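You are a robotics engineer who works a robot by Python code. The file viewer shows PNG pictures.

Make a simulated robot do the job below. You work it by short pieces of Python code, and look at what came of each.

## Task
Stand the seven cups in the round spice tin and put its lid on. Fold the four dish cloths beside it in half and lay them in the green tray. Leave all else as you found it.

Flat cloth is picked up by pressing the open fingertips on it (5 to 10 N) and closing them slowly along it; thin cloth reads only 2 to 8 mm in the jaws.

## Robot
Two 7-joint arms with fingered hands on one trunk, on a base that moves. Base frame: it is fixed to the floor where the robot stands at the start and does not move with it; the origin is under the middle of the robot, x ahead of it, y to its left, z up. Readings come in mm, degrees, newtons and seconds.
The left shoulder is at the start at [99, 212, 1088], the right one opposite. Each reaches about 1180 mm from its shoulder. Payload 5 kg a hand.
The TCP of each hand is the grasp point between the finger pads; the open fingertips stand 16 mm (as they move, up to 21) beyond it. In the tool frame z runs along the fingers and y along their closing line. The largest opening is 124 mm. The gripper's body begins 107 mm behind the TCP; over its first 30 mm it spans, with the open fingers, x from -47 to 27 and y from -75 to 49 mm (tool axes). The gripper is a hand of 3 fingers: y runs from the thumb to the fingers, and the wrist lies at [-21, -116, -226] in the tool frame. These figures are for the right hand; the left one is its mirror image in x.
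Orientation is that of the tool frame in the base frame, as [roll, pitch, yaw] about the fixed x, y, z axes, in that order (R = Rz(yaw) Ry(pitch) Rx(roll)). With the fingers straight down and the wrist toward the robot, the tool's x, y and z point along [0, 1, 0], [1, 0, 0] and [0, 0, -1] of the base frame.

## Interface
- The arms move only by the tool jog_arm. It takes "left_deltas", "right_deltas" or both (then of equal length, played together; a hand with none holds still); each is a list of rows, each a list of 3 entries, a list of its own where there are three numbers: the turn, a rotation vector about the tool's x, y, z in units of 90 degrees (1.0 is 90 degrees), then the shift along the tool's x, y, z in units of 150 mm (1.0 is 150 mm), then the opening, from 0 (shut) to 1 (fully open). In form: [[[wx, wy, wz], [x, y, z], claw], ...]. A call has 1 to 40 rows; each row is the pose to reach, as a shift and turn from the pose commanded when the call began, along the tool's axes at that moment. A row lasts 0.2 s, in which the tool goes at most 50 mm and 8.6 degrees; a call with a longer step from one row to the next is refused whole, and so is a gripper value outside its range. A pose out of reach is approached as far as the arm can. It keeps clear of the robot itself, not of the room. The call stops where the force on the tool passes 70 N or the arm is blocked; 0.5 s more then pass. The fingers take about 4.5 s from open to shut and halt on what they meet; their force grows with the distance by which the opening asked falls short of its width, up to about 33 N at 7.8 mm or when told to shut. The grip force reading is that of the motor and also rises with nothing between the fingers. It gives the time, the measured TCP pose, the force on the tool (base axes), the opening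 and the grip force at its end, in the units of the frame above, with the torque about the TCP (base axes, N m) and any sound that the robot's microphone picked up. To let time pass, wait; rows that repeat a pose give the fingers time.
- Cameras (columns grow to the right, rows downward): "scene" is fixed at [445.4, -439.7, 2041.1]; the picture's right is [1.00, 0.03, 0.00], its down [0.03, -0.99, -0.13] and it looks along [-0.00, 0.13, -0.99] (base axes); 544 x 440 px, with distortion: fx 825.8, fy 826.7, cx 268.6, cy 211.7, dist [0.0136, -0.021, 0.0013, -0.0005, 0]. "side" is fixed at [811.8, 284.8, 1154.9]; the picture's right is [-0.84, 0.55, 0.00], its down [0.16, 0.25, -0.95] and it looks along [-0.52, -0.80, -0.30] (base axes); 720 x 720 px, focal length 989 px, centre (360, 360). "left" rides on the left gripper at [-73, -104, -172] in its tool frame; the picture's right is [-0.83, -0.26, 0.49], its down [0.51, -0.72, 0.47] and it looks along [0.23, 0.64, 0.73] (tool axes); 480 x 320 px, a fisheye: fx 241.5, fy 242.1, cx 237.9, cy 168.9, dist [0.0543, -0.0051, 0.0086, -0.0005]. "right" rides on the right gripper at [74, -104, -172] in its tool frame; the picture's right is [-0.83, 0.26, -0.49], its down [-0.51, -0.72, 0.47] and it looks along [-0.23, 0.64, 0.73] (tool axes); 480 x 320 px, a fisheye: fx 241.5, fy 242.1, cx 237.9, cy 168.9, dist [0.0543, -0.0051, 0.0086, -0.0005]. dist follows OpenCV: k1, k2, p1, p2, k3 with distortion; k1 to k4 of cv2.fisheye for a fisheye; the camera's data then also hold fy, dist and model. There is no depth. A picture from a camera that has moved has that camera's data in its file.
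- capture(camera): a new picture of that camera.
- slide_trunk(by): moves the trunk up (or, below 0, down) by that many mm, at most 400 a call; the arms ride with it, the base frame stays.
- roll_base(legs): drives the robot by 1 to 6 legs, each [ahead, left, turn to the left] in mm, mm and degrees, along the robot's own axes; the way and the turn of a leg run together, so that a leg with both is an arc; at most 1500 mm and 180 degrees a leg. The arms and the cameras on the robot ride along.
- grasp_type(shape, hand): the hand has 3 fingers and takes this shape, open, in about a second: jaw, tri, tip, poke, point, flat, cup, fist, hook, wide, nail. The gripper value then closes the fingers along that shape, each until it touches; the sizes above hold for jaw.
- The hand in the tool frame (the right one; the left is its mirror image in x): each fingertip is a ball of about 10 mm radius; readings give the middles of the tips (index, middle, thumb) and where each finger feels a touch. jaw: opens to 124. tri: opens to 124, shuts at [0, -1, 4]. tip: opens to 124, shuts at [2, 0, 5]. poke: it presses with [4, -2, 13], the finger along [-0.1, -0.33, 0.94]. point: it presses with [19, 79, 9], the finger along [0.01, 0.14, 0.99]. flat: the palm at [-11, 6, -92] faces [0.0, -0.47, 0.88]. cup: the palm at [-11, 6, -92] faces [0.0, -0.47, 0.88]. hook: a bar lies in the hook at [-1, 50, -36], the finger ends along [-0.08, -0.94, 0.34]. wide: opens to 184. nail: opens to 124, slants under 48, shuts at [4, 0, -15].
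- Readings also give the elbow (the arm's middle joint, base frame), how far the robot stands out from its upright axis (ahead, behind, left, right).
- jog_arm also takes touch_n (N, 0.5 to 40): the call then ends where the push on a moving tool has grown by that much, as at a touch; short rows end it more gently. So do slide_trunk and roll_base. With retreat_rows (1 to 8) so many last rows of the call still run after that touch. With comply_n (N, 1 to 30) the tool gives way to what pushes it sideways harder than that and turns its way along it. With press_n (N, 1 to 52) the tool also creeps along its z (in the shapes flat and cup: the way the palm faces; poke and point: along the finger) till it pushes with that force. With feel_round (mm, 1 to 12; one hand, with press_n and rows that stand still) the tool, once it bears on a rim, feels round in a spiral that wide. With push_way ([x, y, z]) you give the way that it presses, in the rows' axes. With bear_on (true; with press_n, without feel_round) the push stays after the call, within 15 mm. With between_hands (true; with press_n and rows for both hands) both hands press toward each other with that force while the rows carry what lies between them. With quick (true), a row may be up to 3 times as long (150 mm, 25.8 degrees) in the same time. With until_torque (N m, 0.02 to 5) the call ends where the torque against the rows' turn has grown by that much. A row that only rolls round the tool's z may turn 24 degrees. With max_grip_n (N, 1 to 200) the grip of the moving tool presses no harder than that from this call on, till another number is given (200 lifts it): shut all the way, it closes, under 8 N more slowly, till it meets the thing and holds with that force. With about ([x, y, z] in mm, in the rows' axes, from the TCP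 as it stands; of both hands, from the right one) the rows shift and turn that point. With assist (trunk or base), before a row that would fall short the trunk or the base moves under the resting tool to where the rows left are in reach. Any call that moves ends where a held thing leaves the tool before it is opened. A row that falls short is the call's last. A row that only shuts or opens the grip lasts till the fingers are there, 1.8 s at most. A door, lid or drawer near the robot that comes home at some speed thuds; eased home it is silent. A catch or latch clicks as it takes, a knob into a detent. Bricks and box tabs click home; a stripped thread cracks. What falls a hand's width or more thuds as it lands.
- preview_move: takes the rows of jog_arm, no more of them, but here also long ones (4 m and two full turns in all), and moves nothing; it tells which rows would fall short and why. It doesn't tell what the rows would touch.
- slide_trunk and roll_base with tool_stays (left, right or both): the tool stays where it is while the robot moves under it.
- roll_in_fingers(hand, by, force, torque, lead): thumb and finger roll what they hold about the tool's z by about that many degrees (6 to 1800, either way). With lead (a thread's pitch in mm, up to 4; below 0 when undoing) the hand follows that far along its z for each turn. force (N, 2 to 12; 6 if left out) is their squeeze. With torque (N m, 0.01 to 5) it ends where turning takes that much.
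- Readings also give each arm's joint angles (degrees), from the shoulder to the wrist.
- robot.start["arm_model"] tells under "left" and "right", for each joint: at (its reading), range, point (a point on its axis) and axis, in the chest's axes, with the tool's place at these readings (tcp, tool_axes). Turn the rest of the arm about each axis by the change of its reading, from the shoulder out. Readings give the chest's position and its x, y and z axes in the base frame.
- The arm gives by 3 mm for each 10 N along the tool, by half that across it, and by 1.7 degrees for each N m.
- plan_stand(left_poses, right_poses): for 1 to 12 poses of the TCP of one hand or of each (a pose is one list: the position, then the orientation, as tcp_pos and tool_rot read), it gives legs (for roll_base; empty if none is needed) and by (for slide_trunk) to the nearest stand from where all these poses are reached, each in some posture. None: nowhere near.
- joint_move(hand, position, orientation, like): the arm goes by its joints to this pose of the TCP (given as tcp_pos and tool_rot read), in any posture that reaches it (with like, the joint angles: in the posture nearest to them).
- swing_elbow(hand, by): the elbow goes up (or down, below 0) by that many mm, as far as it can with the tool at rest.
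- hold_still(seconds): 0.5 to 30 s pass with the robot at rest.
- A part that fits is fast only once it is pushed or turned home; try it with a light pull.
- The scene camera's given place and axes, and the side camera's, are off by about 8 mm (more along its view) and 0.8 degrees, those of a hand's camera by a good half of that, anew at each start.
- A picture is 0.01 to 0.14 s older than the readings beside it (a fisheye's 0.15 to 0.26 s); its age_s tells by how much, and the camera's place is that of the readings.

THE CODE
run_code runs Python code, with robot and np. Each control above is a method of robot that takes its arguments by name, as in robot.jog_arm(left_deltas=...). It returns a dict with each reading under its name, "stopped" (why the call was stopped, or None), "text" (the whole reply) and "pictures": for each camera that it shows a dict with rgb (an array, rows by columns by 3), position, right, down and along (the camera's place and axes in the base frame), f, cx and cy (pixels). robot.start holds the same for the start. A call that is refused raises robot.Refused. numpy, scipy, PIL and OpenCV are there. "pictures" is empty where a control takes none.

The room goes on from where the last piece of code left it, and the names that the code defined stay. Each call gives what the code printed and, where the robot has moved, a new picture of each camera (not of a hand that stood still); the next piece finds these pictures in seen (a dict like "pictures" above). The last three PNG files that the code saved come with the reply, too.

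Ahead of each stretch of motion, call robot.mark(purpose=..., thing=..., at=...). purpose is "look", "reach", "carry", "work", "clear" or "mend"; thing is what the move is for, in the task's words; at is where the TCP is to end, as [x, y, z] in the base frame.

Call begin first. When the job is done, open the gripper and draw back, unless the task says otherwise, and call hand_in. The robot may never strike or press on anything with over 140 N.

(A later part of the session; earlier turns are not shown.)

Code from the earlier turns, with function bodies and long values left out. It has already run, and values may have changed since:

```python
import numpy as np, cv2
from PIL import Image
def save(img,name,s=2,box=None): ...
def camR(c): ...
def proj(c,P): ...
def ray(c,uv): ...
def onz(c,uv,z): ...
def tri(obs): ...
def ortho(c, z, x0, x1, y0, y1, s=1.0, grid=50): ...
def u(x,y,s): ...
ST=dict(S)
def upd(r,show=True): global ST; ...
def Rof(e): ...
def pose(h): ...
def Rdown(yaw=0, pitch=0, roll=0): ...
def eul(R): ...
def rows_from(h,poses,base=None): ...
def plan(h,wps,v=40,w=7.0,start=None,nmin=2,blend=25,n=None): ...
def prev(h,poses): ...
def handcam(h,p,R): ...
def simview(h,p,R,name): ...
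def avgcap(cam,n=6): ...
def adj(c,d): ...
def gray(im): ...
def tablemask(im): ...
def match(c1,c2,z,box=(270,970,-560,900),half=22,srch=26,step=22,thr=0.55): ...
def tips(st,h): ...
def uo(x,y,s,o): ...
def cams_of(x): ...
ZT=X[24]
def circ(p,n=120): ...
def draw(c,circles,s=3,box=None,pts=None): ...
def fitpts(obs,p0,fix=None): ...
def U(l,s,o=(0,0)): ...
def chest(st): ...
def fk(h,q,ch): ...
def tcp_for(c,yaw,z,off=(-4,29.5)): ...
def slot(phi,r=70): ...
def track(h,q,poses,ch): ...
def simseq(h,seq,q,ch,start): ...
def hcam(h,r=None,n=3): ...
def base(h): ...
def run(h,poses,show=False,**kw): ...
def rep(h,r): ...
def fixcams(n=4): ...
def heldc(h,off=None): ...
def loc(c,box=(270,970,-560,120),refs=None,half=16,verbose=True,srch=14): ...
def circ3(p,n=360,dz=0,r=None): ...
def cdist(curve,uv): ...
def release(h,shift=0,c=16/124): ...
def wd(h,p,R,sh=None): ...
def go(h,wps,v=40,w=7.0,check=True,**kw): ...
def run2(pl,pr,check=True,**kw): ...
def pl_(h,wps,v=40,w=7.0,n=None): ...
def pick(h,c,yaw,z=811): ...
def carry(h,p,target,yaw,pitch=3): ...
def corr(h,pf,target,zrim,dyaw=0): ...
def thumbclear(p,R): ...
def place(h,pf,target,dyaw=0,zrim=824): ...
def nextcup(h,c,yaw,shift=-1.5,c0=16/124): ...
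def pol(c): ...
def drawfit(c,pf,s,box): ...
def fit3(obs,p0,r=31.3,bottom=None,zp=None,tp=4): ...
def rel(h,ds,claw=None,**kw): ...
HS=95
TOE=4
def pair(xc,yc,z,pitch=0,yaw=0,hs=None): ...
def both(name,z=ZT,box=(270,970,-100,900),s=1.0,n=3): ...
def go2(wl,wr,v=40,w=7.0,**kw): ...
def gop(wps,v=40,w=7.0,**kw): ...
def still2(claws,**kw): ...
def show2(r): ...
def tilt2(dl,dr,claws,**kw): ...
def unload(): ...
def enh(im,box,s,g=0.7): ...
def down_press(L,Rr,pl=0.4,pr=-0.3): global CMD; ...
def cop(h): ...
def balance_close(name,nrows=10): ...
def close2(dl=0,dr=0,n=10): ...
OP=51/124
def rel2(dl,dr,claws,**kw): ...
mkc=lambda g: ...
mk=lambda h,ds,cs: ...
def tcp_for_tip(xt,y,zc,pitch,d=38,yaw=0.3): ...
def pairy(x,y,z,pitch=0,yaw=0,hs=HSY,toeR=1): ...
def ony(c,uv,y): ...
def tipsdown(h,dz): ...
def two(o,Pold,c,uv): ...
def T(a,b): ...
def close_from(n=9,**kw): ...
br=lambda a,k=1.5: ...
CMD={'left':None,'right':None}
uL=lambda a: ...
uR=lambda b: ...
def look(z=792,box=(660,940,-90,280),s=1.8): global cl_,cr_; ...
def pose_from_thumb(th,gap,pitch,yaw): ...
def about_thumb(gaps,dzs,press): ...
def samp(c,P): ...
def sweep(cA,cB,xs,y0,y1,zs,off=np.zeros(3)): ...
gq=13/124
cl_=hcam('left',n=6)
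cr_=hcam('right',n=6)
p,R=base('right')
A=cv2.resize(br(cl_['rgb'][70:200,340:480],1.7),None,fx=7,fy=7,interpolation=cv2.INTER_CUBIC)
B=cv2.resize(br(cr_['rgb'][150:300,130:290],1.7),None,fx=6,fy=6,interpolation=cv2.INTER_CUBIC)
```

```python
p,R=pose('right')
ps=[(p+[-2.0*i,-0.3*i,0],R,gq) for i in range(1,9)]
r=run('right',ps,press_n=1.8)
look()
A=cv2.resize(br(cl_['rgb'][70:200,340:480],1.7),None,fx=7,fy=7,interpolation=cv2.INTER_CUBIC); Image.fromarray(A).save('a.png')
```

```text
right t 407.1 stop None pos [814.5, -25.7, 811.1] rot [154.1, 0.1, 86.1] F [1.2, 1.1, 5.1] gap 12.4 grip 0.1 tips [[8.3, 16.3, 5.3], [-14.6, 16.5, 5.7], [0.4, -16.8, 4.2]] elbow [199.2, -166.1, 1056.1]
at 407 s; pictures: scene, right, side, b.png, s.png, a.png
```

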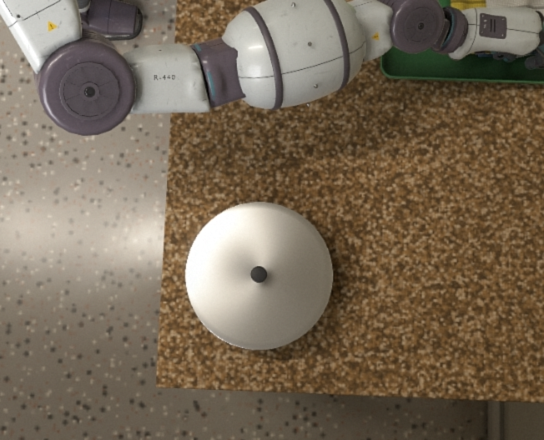

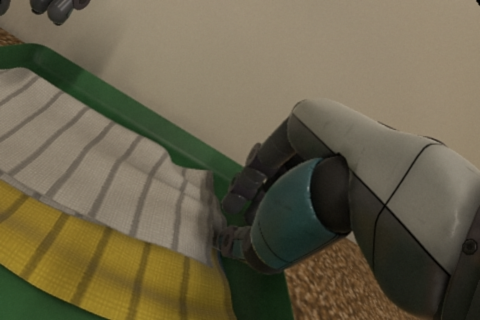

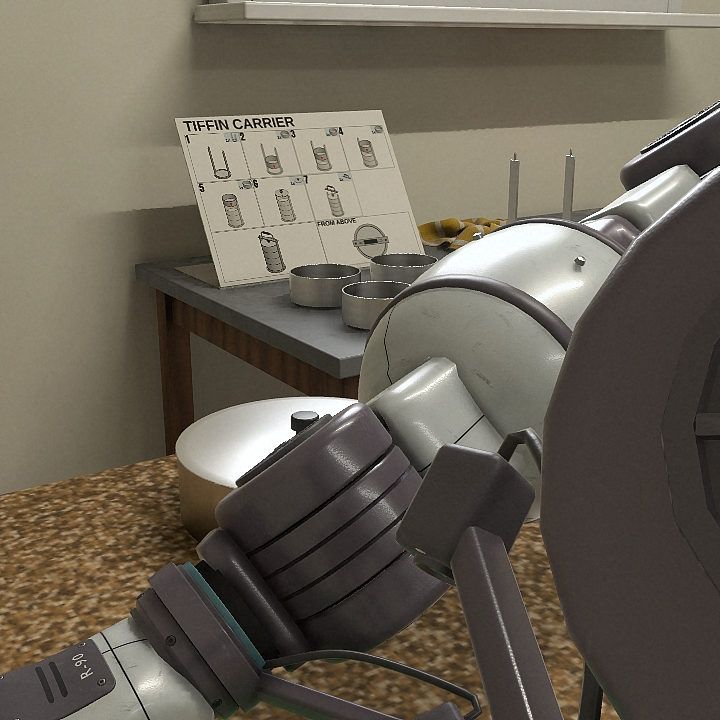

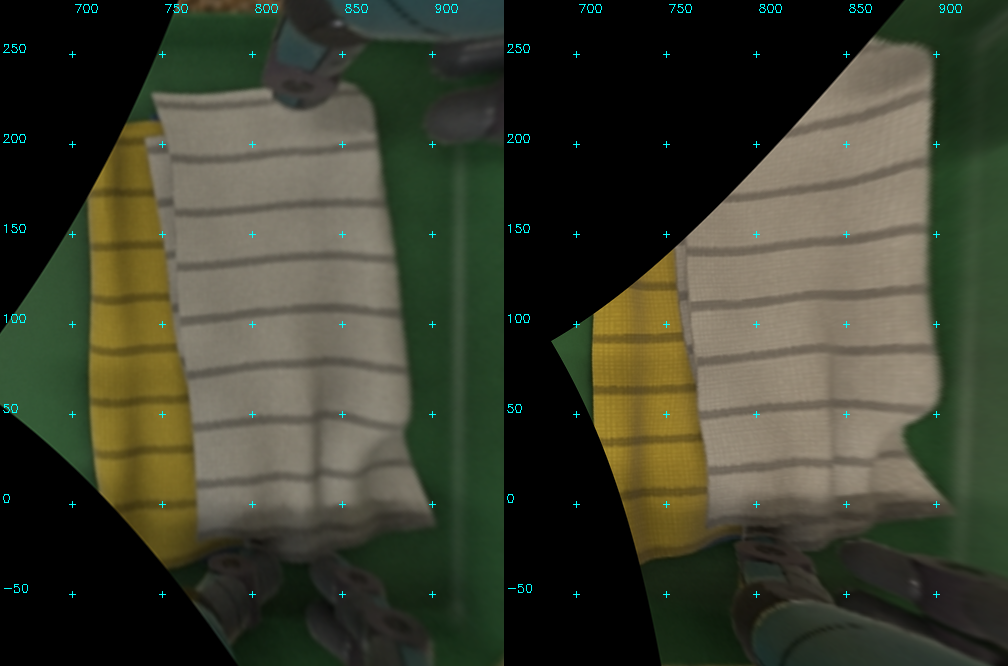

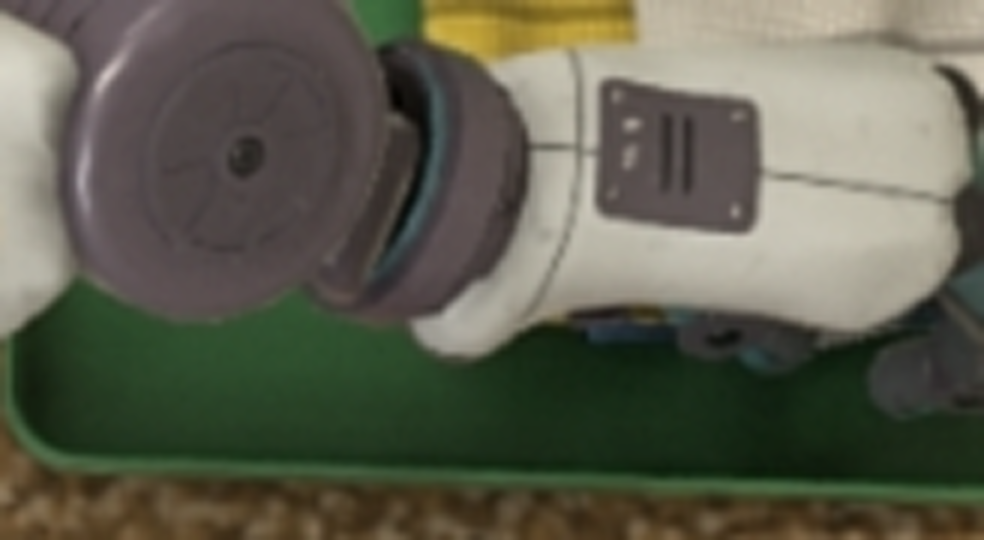

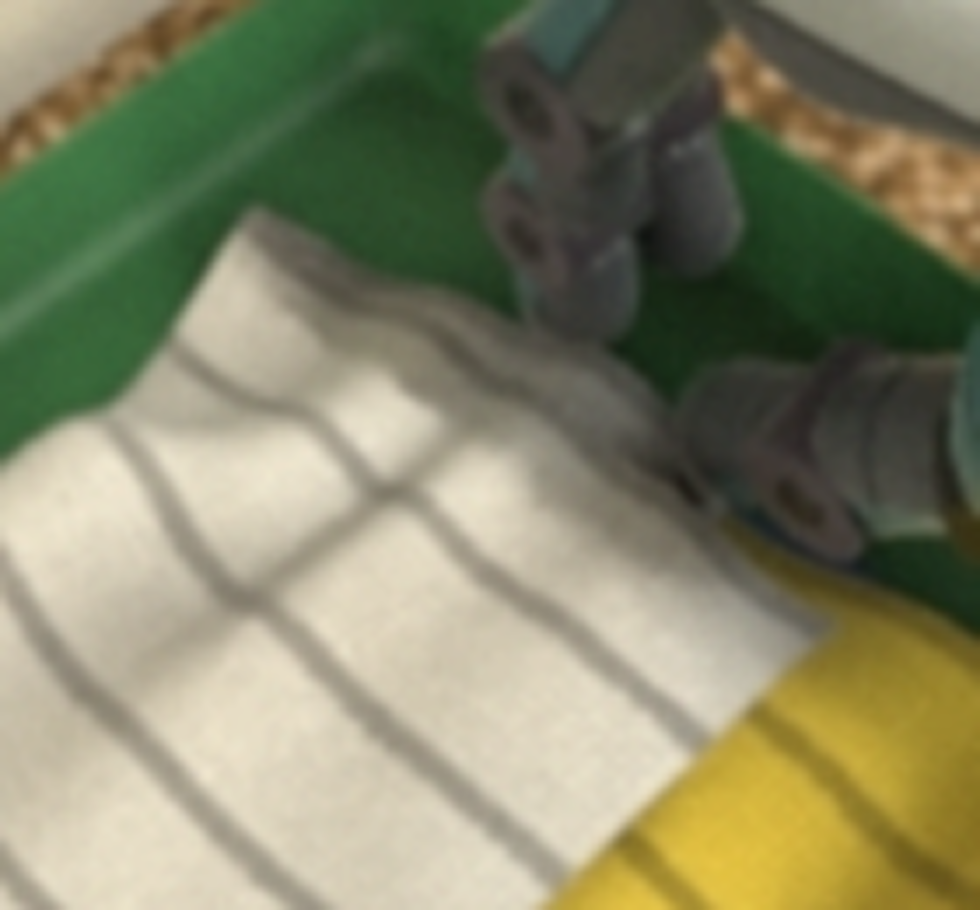

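```python
p,R=pose('right')
ps=[(p+[-2.0*i,0,0.1*i],R,gq) for i in range(1,6)]
r=run('right',ps,press_n=1.8)
look()
A=cv2.resize(br(cl_['rgb'][70:200,340:480],1.7),None,fx=7,fy=7,interpolation=cv2.INTER_CUBIC); Image.fromarray(A).save('a.png')
```

```text
right t 408.6 stop None pos [804.2, -26.1, 811.5] rot [154.1, 0.1, 86.1] F [0.8, 0.7, 5.2] gap 13.8 grip 0.0 tips [[8.3, 16.3, 5.3], [-14.6, 16.5, 5.7], [0.3, -18.7, 2.9]] elbow [190.1, -171.1, 1056.1]
at 409 s; pictures: scene, right, side, b.png, s.png, a.png
```

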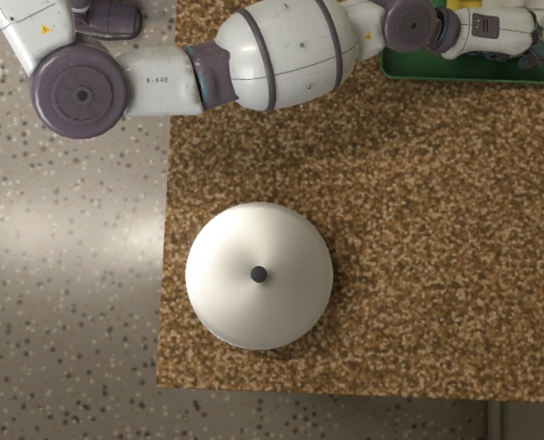

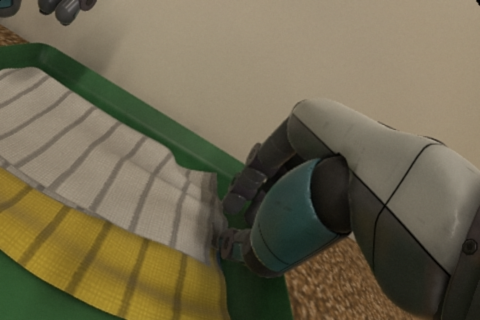

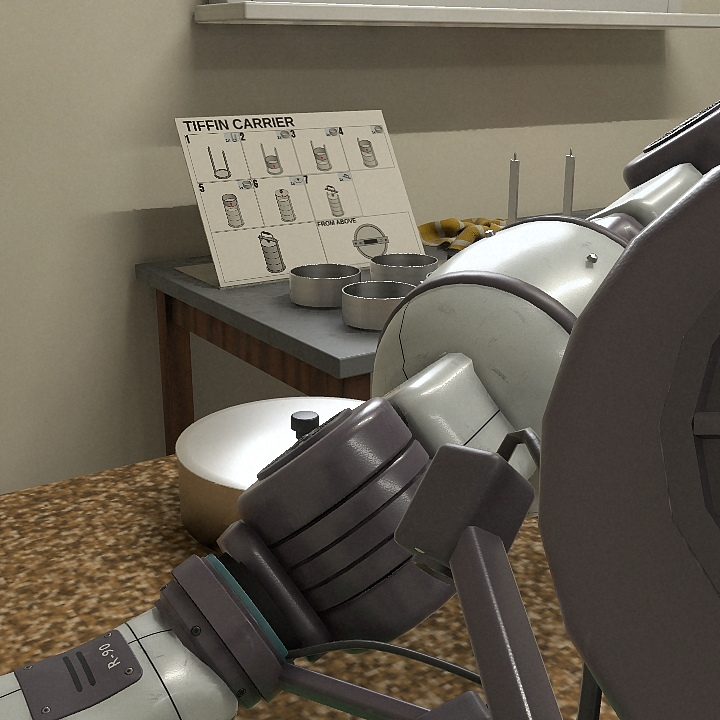

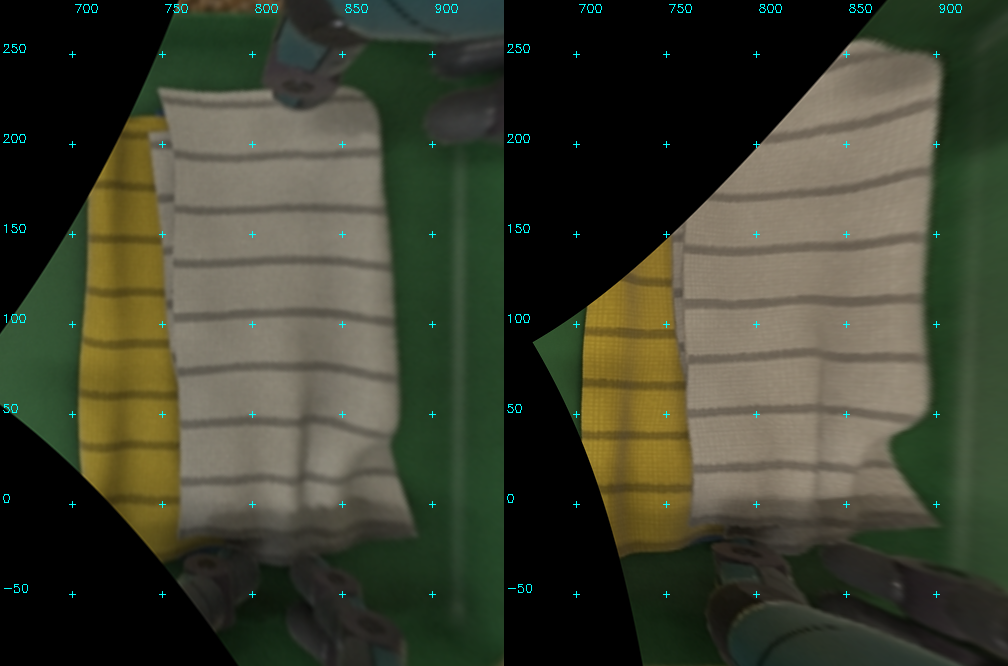

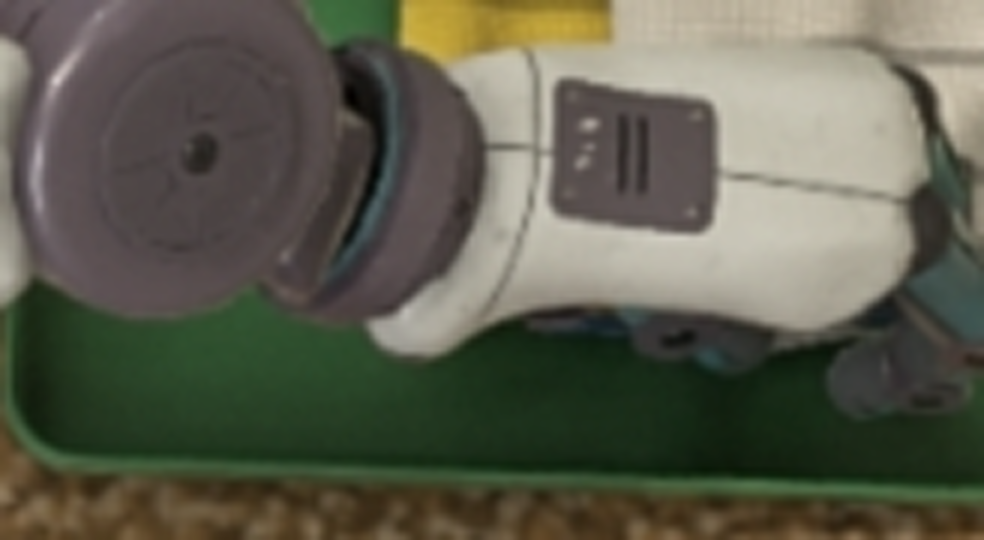

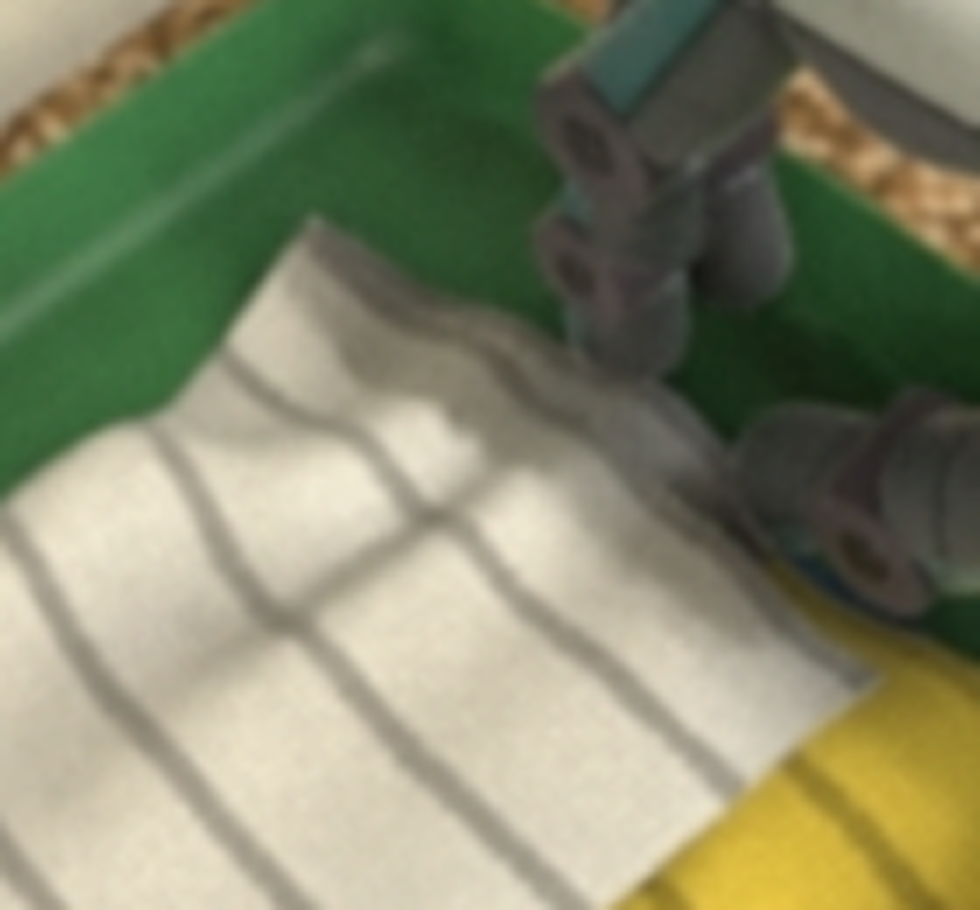

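```python
p,R=pose('right'); CMD['right']=None
robot.mark(purpose='clear',thing='white dish cloth',at=[770,-20,885])
r=go('right',[(p+[0,-2,12],R,gq,15),(p+[-5,-2,35],R,gq,25),(np.array([770,-20,885.]),Rdown(0,12),40/124,35)],v=30)
look()
A=cv2.resize(br(cl_['rgb'][70:200,340:480],1.7),None,fx=7,fy=7,interpolation=cv2.INTER_CUBIC); Image.fromarray(A).save('a.png')
```

```text
right t 410.3 stop None pos [769.3, -20.0, 882.5] rot [168.1, 0.0, 90.2] F [0.1, 0.6, -0.4] gap 37.8 grip 0.0 tips [[8.4, 30.6, 4.6], [-14.8, 29.8, 4.7], [-0.3, -29.5, 3.7]] elbow [206.0, -215.1, 1138.0]
at 410 s; pictures: scene, right, side, b.png, s.png, a.png
```

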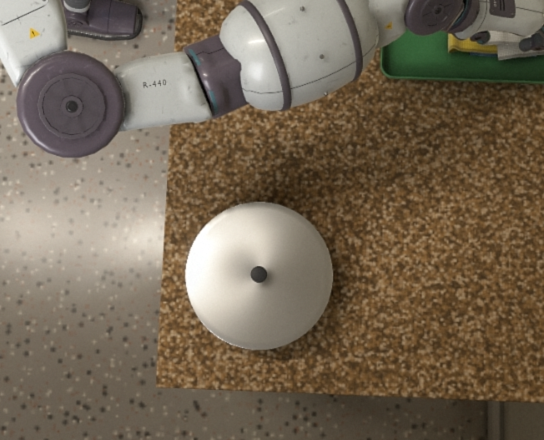

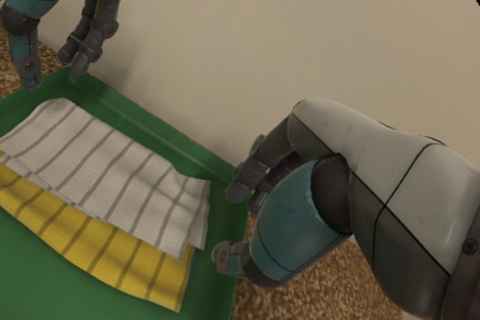

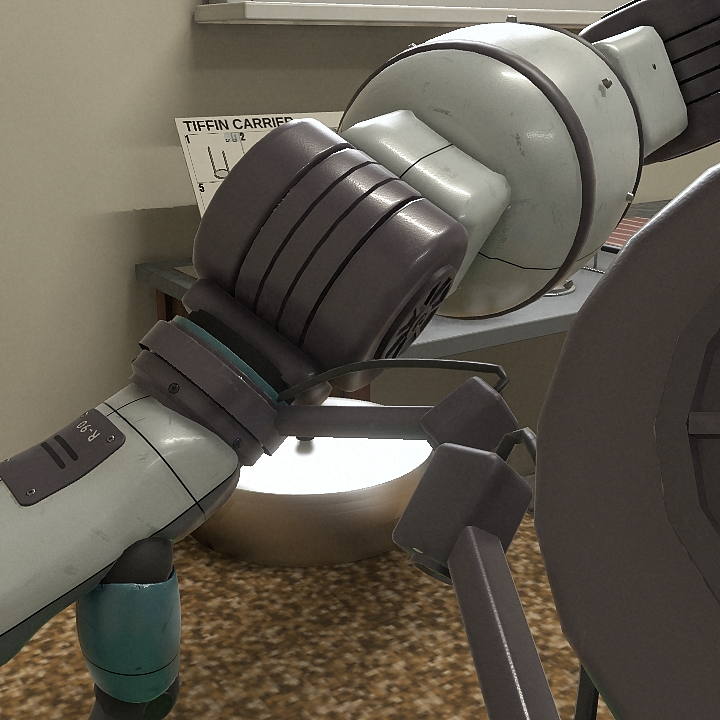

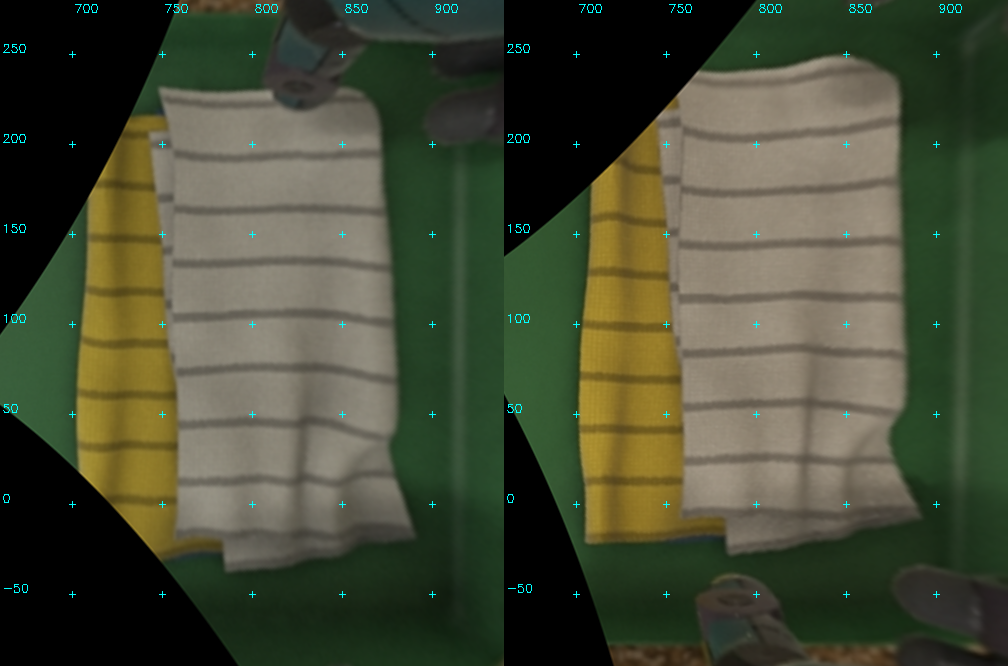

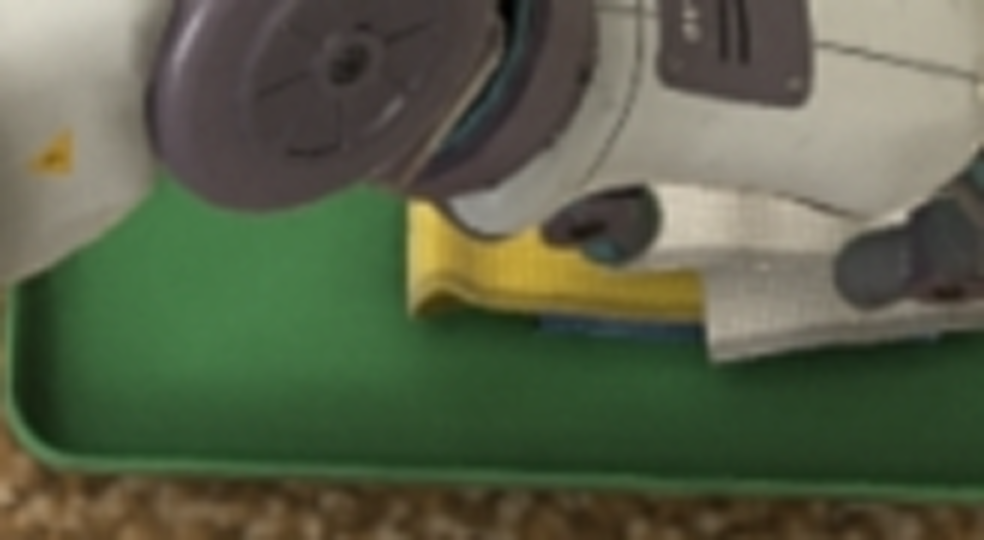

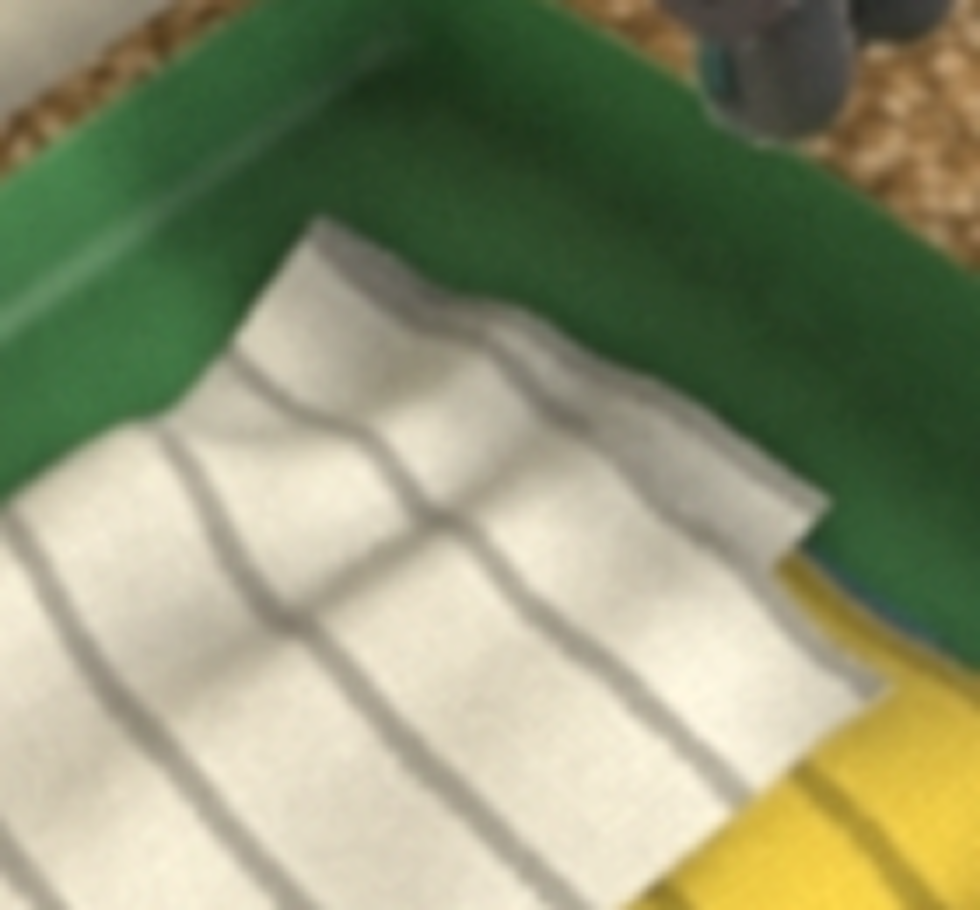

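```python
print(HS,TOE,ZT,OP*124)
OP=62/124
P=pair(443,727,865,0,0)
print(P[0][0],P[1][0])
robot.mark(purpose='reach',thing='pink dish cloth',at=[443,727,800])
r=gop([(P,OP)],v=45)
cl,cr=both('b.png',box=(280,620,560,900),s=2.0)
```

```text
95 4 780.0876829003752 51.0
[443. 822. 865.] [443. 632. 865.]
left t 414.5 stop None pos [443.1, 823.5, 864.2] rot [179.6, 0.0, 85.6] F [0.0, 0.2, 0.0] gap 60.8 grip 0.0 tips [[-8.9, 40.1, 4.6], [14.6, 41.4, 5.6], [1.0, -40.7, 2.7]] elbow [24.0, 1081.8, 1317.1]
right pos [441.5, 631.3, 863.4] rot [180.0, 0.0, 94.0] F [-0.2, 0.0, -0.1] gap 59.8 grip 0.0 tips [[9.7, 40.0, 5.2], [-15.5, 40.4, 4.7], [0.4, -41.4, 3.7]] elbow [300.0, 183.0, 949.1]
at 414 s; pictures: scene, right, left, side, b.png
```

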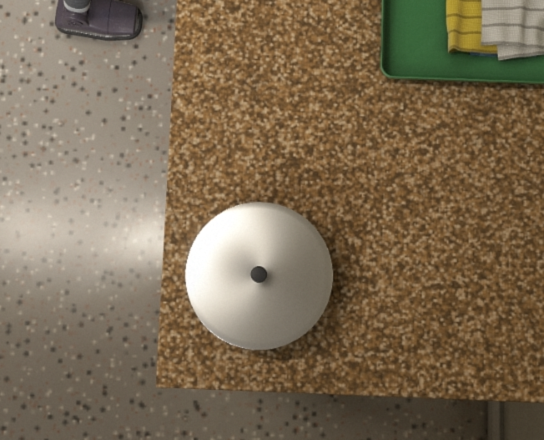

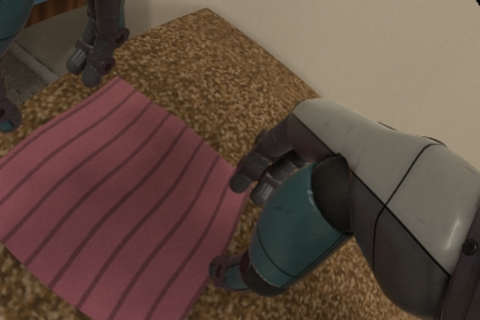

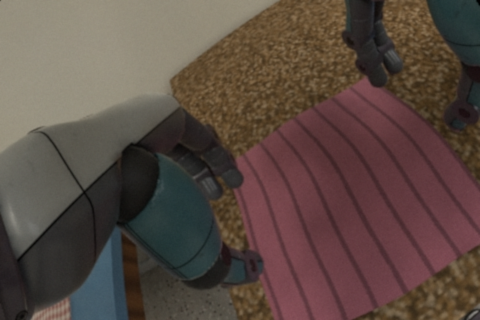

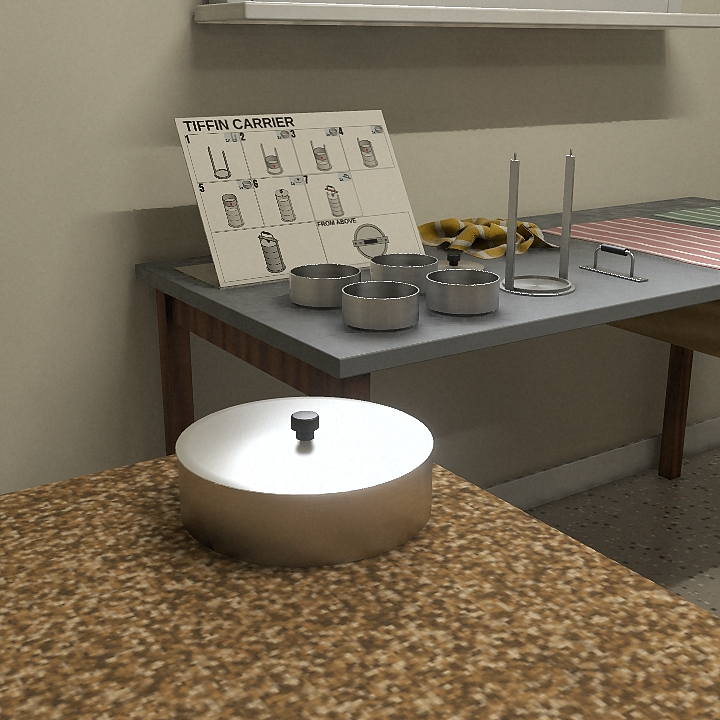

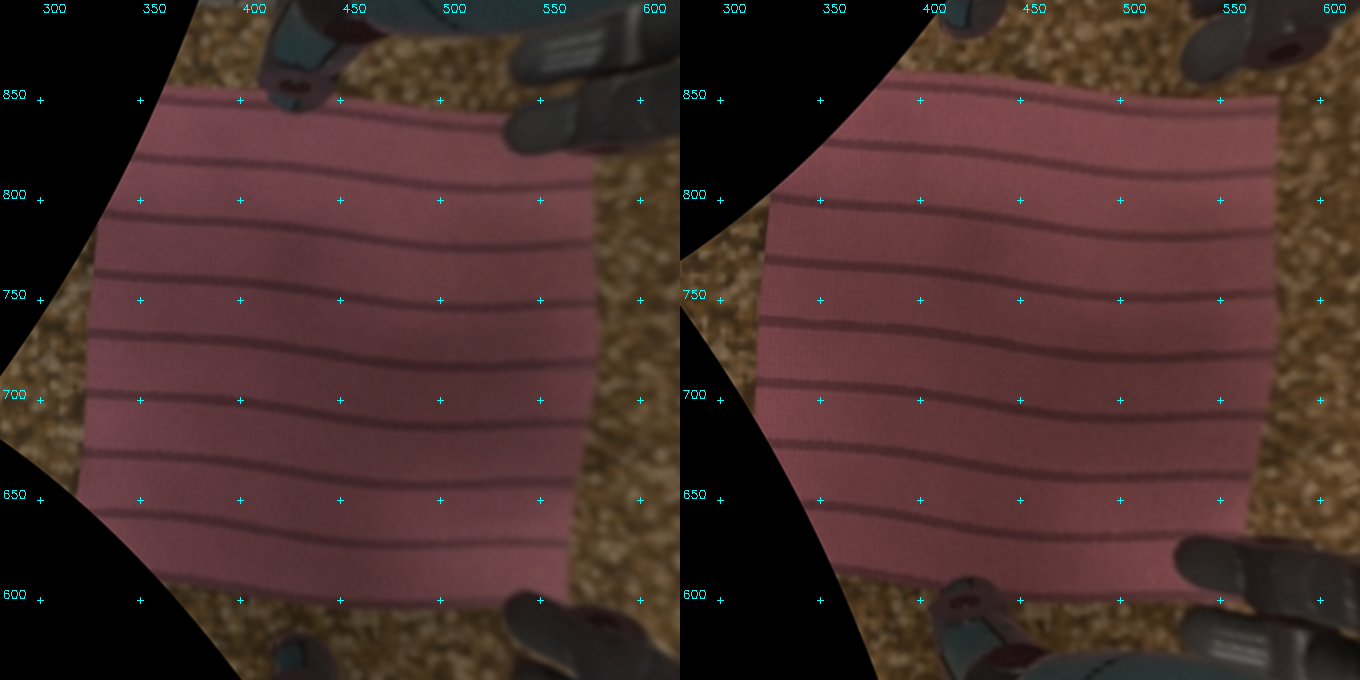

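```python
def prof(c,y,xs,z=782):
    P=np.stack([xs,np.full_like(xs,y),np.full_like(xs,z)],-1)
    return np.array([c_ for c_ in [samp3(c,P)]])[0]
def orth(c,z,box,s):
    return ortho(c,z,*box,s,5000)
box=(280,620,560,900); s=2.0
for nm,c in(('L',cl),('R',cr)):
    im=orth(c,781.5,box,s).astype(float); im=cv2.GaussianBlur(im,(0,0),1.5)
    k=(im[...,2]+1)/(im[...,1]+1)+0*(im[...,0])  # blue/green
    m=(k>0.85)&(im[...,0]>1.25*im[...,1])
    print(nm)
    for y in range(610,860,20):
        row=m[int((box[3]-y)*s)]; i=np.where(row)[0]
        if len(i): print('  y',y,box[0]+i.min()/s,box[0]+i.max()/s,'mid',box[0]+(i.min()+i.max())/2/s,'len',(i.max()-i.min())/s)
    for x in(400,440,455,490):
        col=m[:,int((x-box[0])*s)]; i=np.where(col)[0]; print('  x',x,box[3]-i.max()/s,box[3]-i.min()/s)
```

```text
L
  y 610 354.0 562.5 mid 458.25 len 208.5
  y 630 334.5 563.0 mid 448.75 len 228.5
  y 650 312.5 565.5 mid 439.0 len 253.0
  y 670 287.5 569.0 mid 428.25 len 281.5
  y 690 322.0 572.0 mid 447.0 len 250.0
  y 710 323.0 576.0 mid 449.5 len 253.0
  y 730 287.0 577.0 mid 432.0 len 290.0
  y 750 325.0 576.5 mid 450.75 len 251.5
  y 770 326.5 576.0 mid 451.25 len 249.5
  y 790 324.5 575.0 mid 449.75 len 250.5
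  y 810 335.0 574.5 mid 454.75 len 239.5
  y 830 345.0 573.0 mid 459.0 len 228.0
  y 850 354.0 462.5 mid 408.25 len 108.5
  x 400 604.0 854.5
  x 440 560.5 861.5
  x 455 597.5 889.5
  x 490 596.5 846.0
R
  y 610 354.0 619.5 mid 486.75 len 265.5
  y 630 345.0 569.5 mid 457.25 len 224.5
  y 650 335.0 562.5 mid 448.75 len 227.5
  y 670 324.0 566.0 mid 445.0 len 242.0
  y 690 312.5 570.5 mid 441.5 len 258.0
  y 710 318.0 574.0 mid 446.0 len 256.0
  y 730 318.5 576.0 mid 447.25 len 257.5
  y 750 320.0 576.0 mid 448.0 len 256.0
  y 770 322.0 575.5 mid 448.75 len 253.5
  y 790 301.5 575.0 mid 438.25 len 273.5
  y 810 325.5 575.0 mid 450.25 len 249.5
  y 830 347.0 576.5 mid 461.75 len 229.5
  y 850 366.0 577.0 mid 471.5 len 211.0
  x 400 607.0 890.0
  x 440 566.5 900.0
  x 455 568.5 859.0
  x 490 600.5 853.0
at 414 s; pictures: none, as the robot has not moved
```

```python
OP=62/124
robot.mark(purpose='reach',thing='pink dish cloth',at=[445,725,798])
r,yaw=down_press((453.5,818),(436.5,632),pl=0.4,pr=-0.6)
print(yaw,cop('left'),cop('right'))
cl,cr=both('b.png',box=(280,620,560,900),s=2.0)
```

```text
left t 416.1 stop None pos [453.6, 819.3, 805.0] rot [179.7, 0.0, 81.3] F [0.2, 0.3, 0.3] gap 60.8 grip 0.0 tips [[-8.9, 40.1, 4.6], [14.6, 41.4, 5.6], [1.0, -40.7, 2.7]] elbow [63.1, 1078.0, 1294.9]
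right pos [436.5, 632.1, 804.8] rot [-179.3, 0.2, 88.9] F [-0.1, 0.2, 0.0] gap 60.1 grip 0.0 tips [[9.7, 40.0, 5.2], [-15.5, 40.4, 4.7], [0.4, -41.4, 3.7]] elbow [275.2, 184.9, 930.9]
t 417.6 stop None
  left tcp_pos [453.9, 818.0, 797.4] tool_rot [179.6, 0.0, 81.2] contact_force [0.2, 0.4, 7.2] torque [0.04, -0.03, -0.03] finger_gap 61.5 grasp_force 0.0 fingertips [[-8.9, 40.1, 4.6], [14.6, 41.4, 5.6], [0.5, -42.0, 2.3]] touch None
  right tcp_pos [436.4, 632.1, 799.6] tool_rot [-179.5, 0.1, 88.9] contact_force [-0.1, 0.1, 6.7] torque [-0.11, -0.02, -0.08] finger_gap 62.1 grasp_force 0.1 fingertips [[8.3, 41.0, 5.1], [-14.6, 40.9, 4.1], [0.4, -41.4, 3.7]] touch [None, None, [5.4, -46.3, 16.6]]
-5.222201944586769 (np.float64(2.8532259936894833), np.float64(7.1988719387439)) (np.float64(3.662364277030775), np.float64(6.6990165783622695))
at 418 s; pictures: scene, right, left, side, b.png
```

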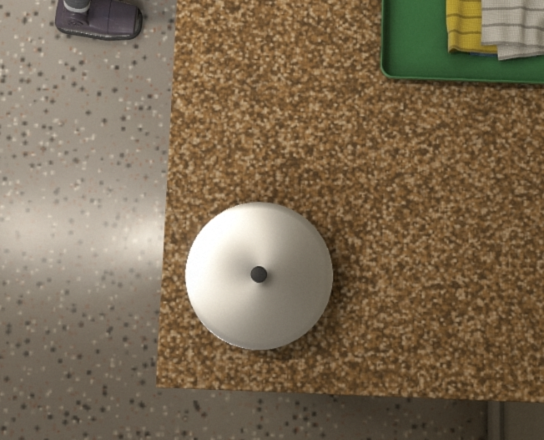

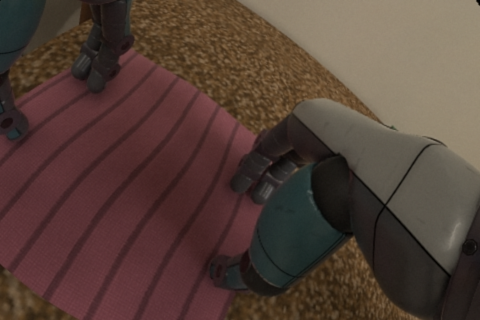

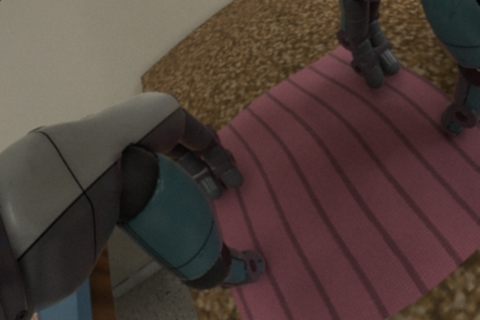

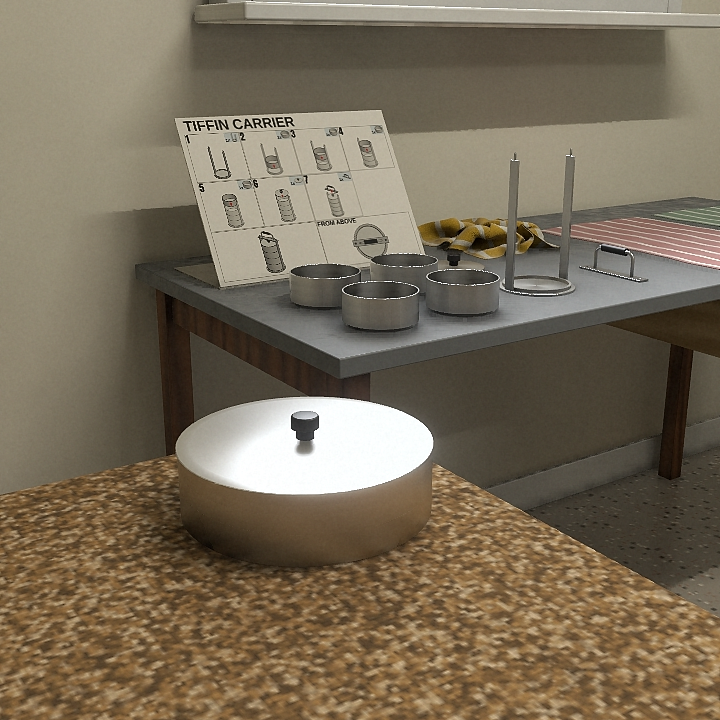

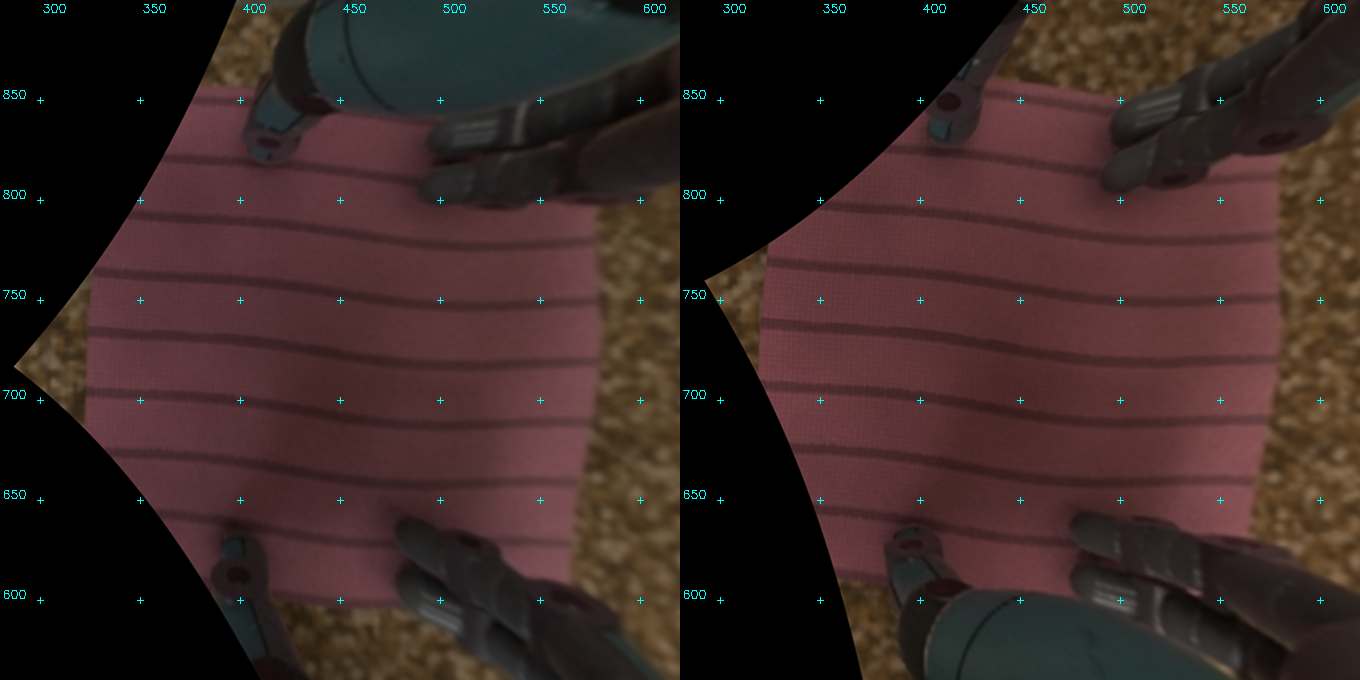

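```python
robot.mark(purpose='work',thing='pink dish cloth',at=[445,725,798])
r=close_from(11,press_n=6,max_grip_n=20)
cl,cr=both('b.png',box=(280,620,560,900),s=2.0)
```

```text
t 418.9 stop stopped in row 3 (left hand): the held thing left the tool; the commanded pose is now the measured one
  left tcp_pos [456.0, 817.5, 797.6] tool_rot [179.5, 0.0, 81.1] contact_force [-0.4, 0.0, 4.1] torque [0.04, -0.04, 0.03] finger_gap 41.4 grasp_force 0.0 fingertips [[-9.1, 32.1, 5.7], [14.9, 30.4, 5.4], [0.2, -30.9, 2.7]] touch None
  right tcp_pos [438.0, 631.6, 798.4] tool_rot [-179.6, 0.1, 88.9] contact_force [0.0, 0.5, 0.3] torque [-0.04, -0.03, -0.02] finger_gap 29.1 grasp_force 11.5 fingertips [[8.3, 19.7, 2.9], [-14.6, 23.2, 3.7], [1.0, -14.2, 0.5]] touch None
    stopped in row 3 (left hand) : the held thing left the tool; the commanded pose is now the measured one
at 420 s; pictures: scene, right, left, side, b.png
```

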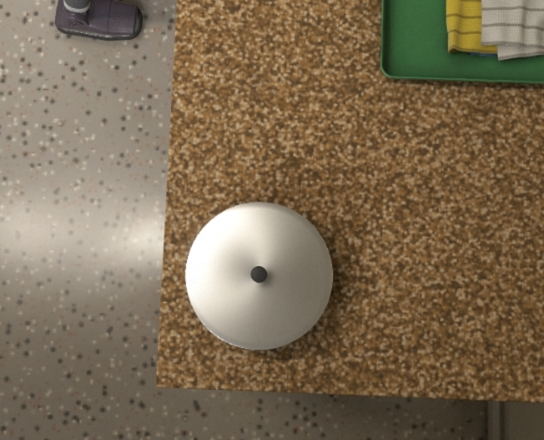

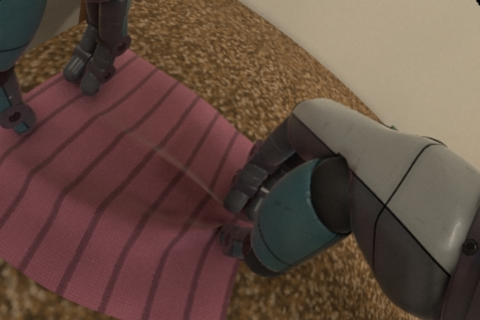

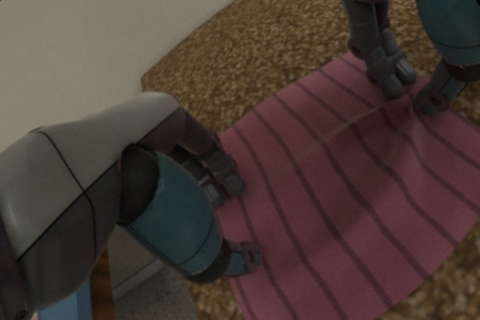

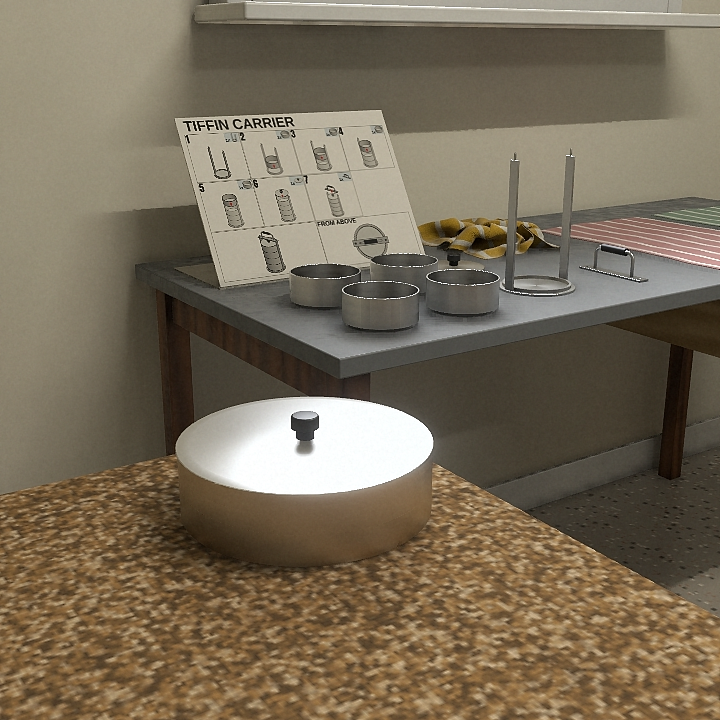

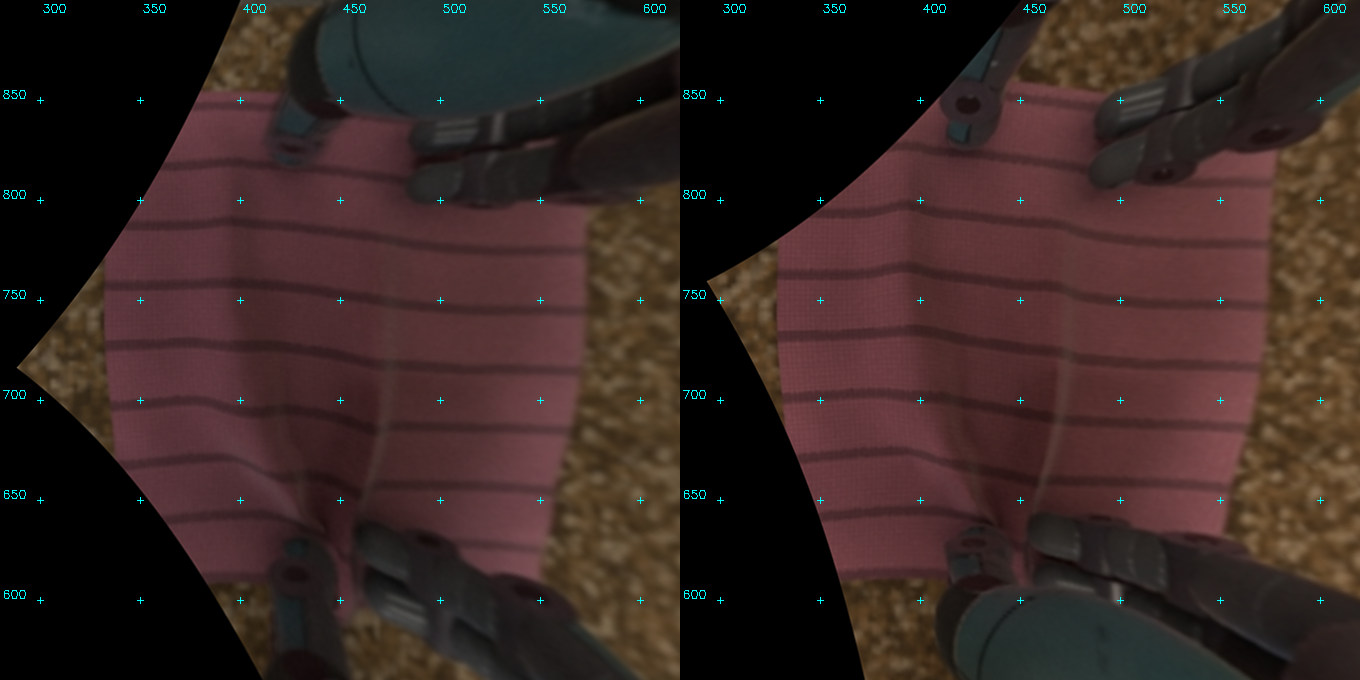

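```python
def zoom2(cl,cr):
    A=cv2.resize(br(cl['rgb'][110:320,170:370],1.7),None,fx=3.6,fy=3.6,interpolation=cv2.INTER_CUBIC); B=cv2.resize(br(cr['rgb'][110:320,110:310],1.7),None,fx=3.6,fy=3.6,interpolation=cv2.INTER_CUBIC)
    Image.fromarray(np.concatenate([A,B],1)).save('l.png')
    A=cv2.resize(br(cr['rgb'][20:170,0:190],1.7),None,fx=3.8,fy=3.8,interpolation=cv2.INTER_CUBIC); B=cv2.resize(br(cl['rgb'][20:170,290:480],1.7),None,fx=3.8,fy=3.8,interpolation=cv2.INTER_CUBIC)
    Image.fromarray(np.concatenate([A,B],1)).save('a.png')
cl=hcam('left',n=5); cr=hcam('right',n=5); zoom2(cl,cr)
print(cop('left'),cop('right'))
```

```text
(np.float64(9.524112918121109), np.float64(4.1032924712989445)) (np.float64(102.77538212849507), np.float64(0.300797703224743))
at 420 s; pictures: l.png, a.png
```

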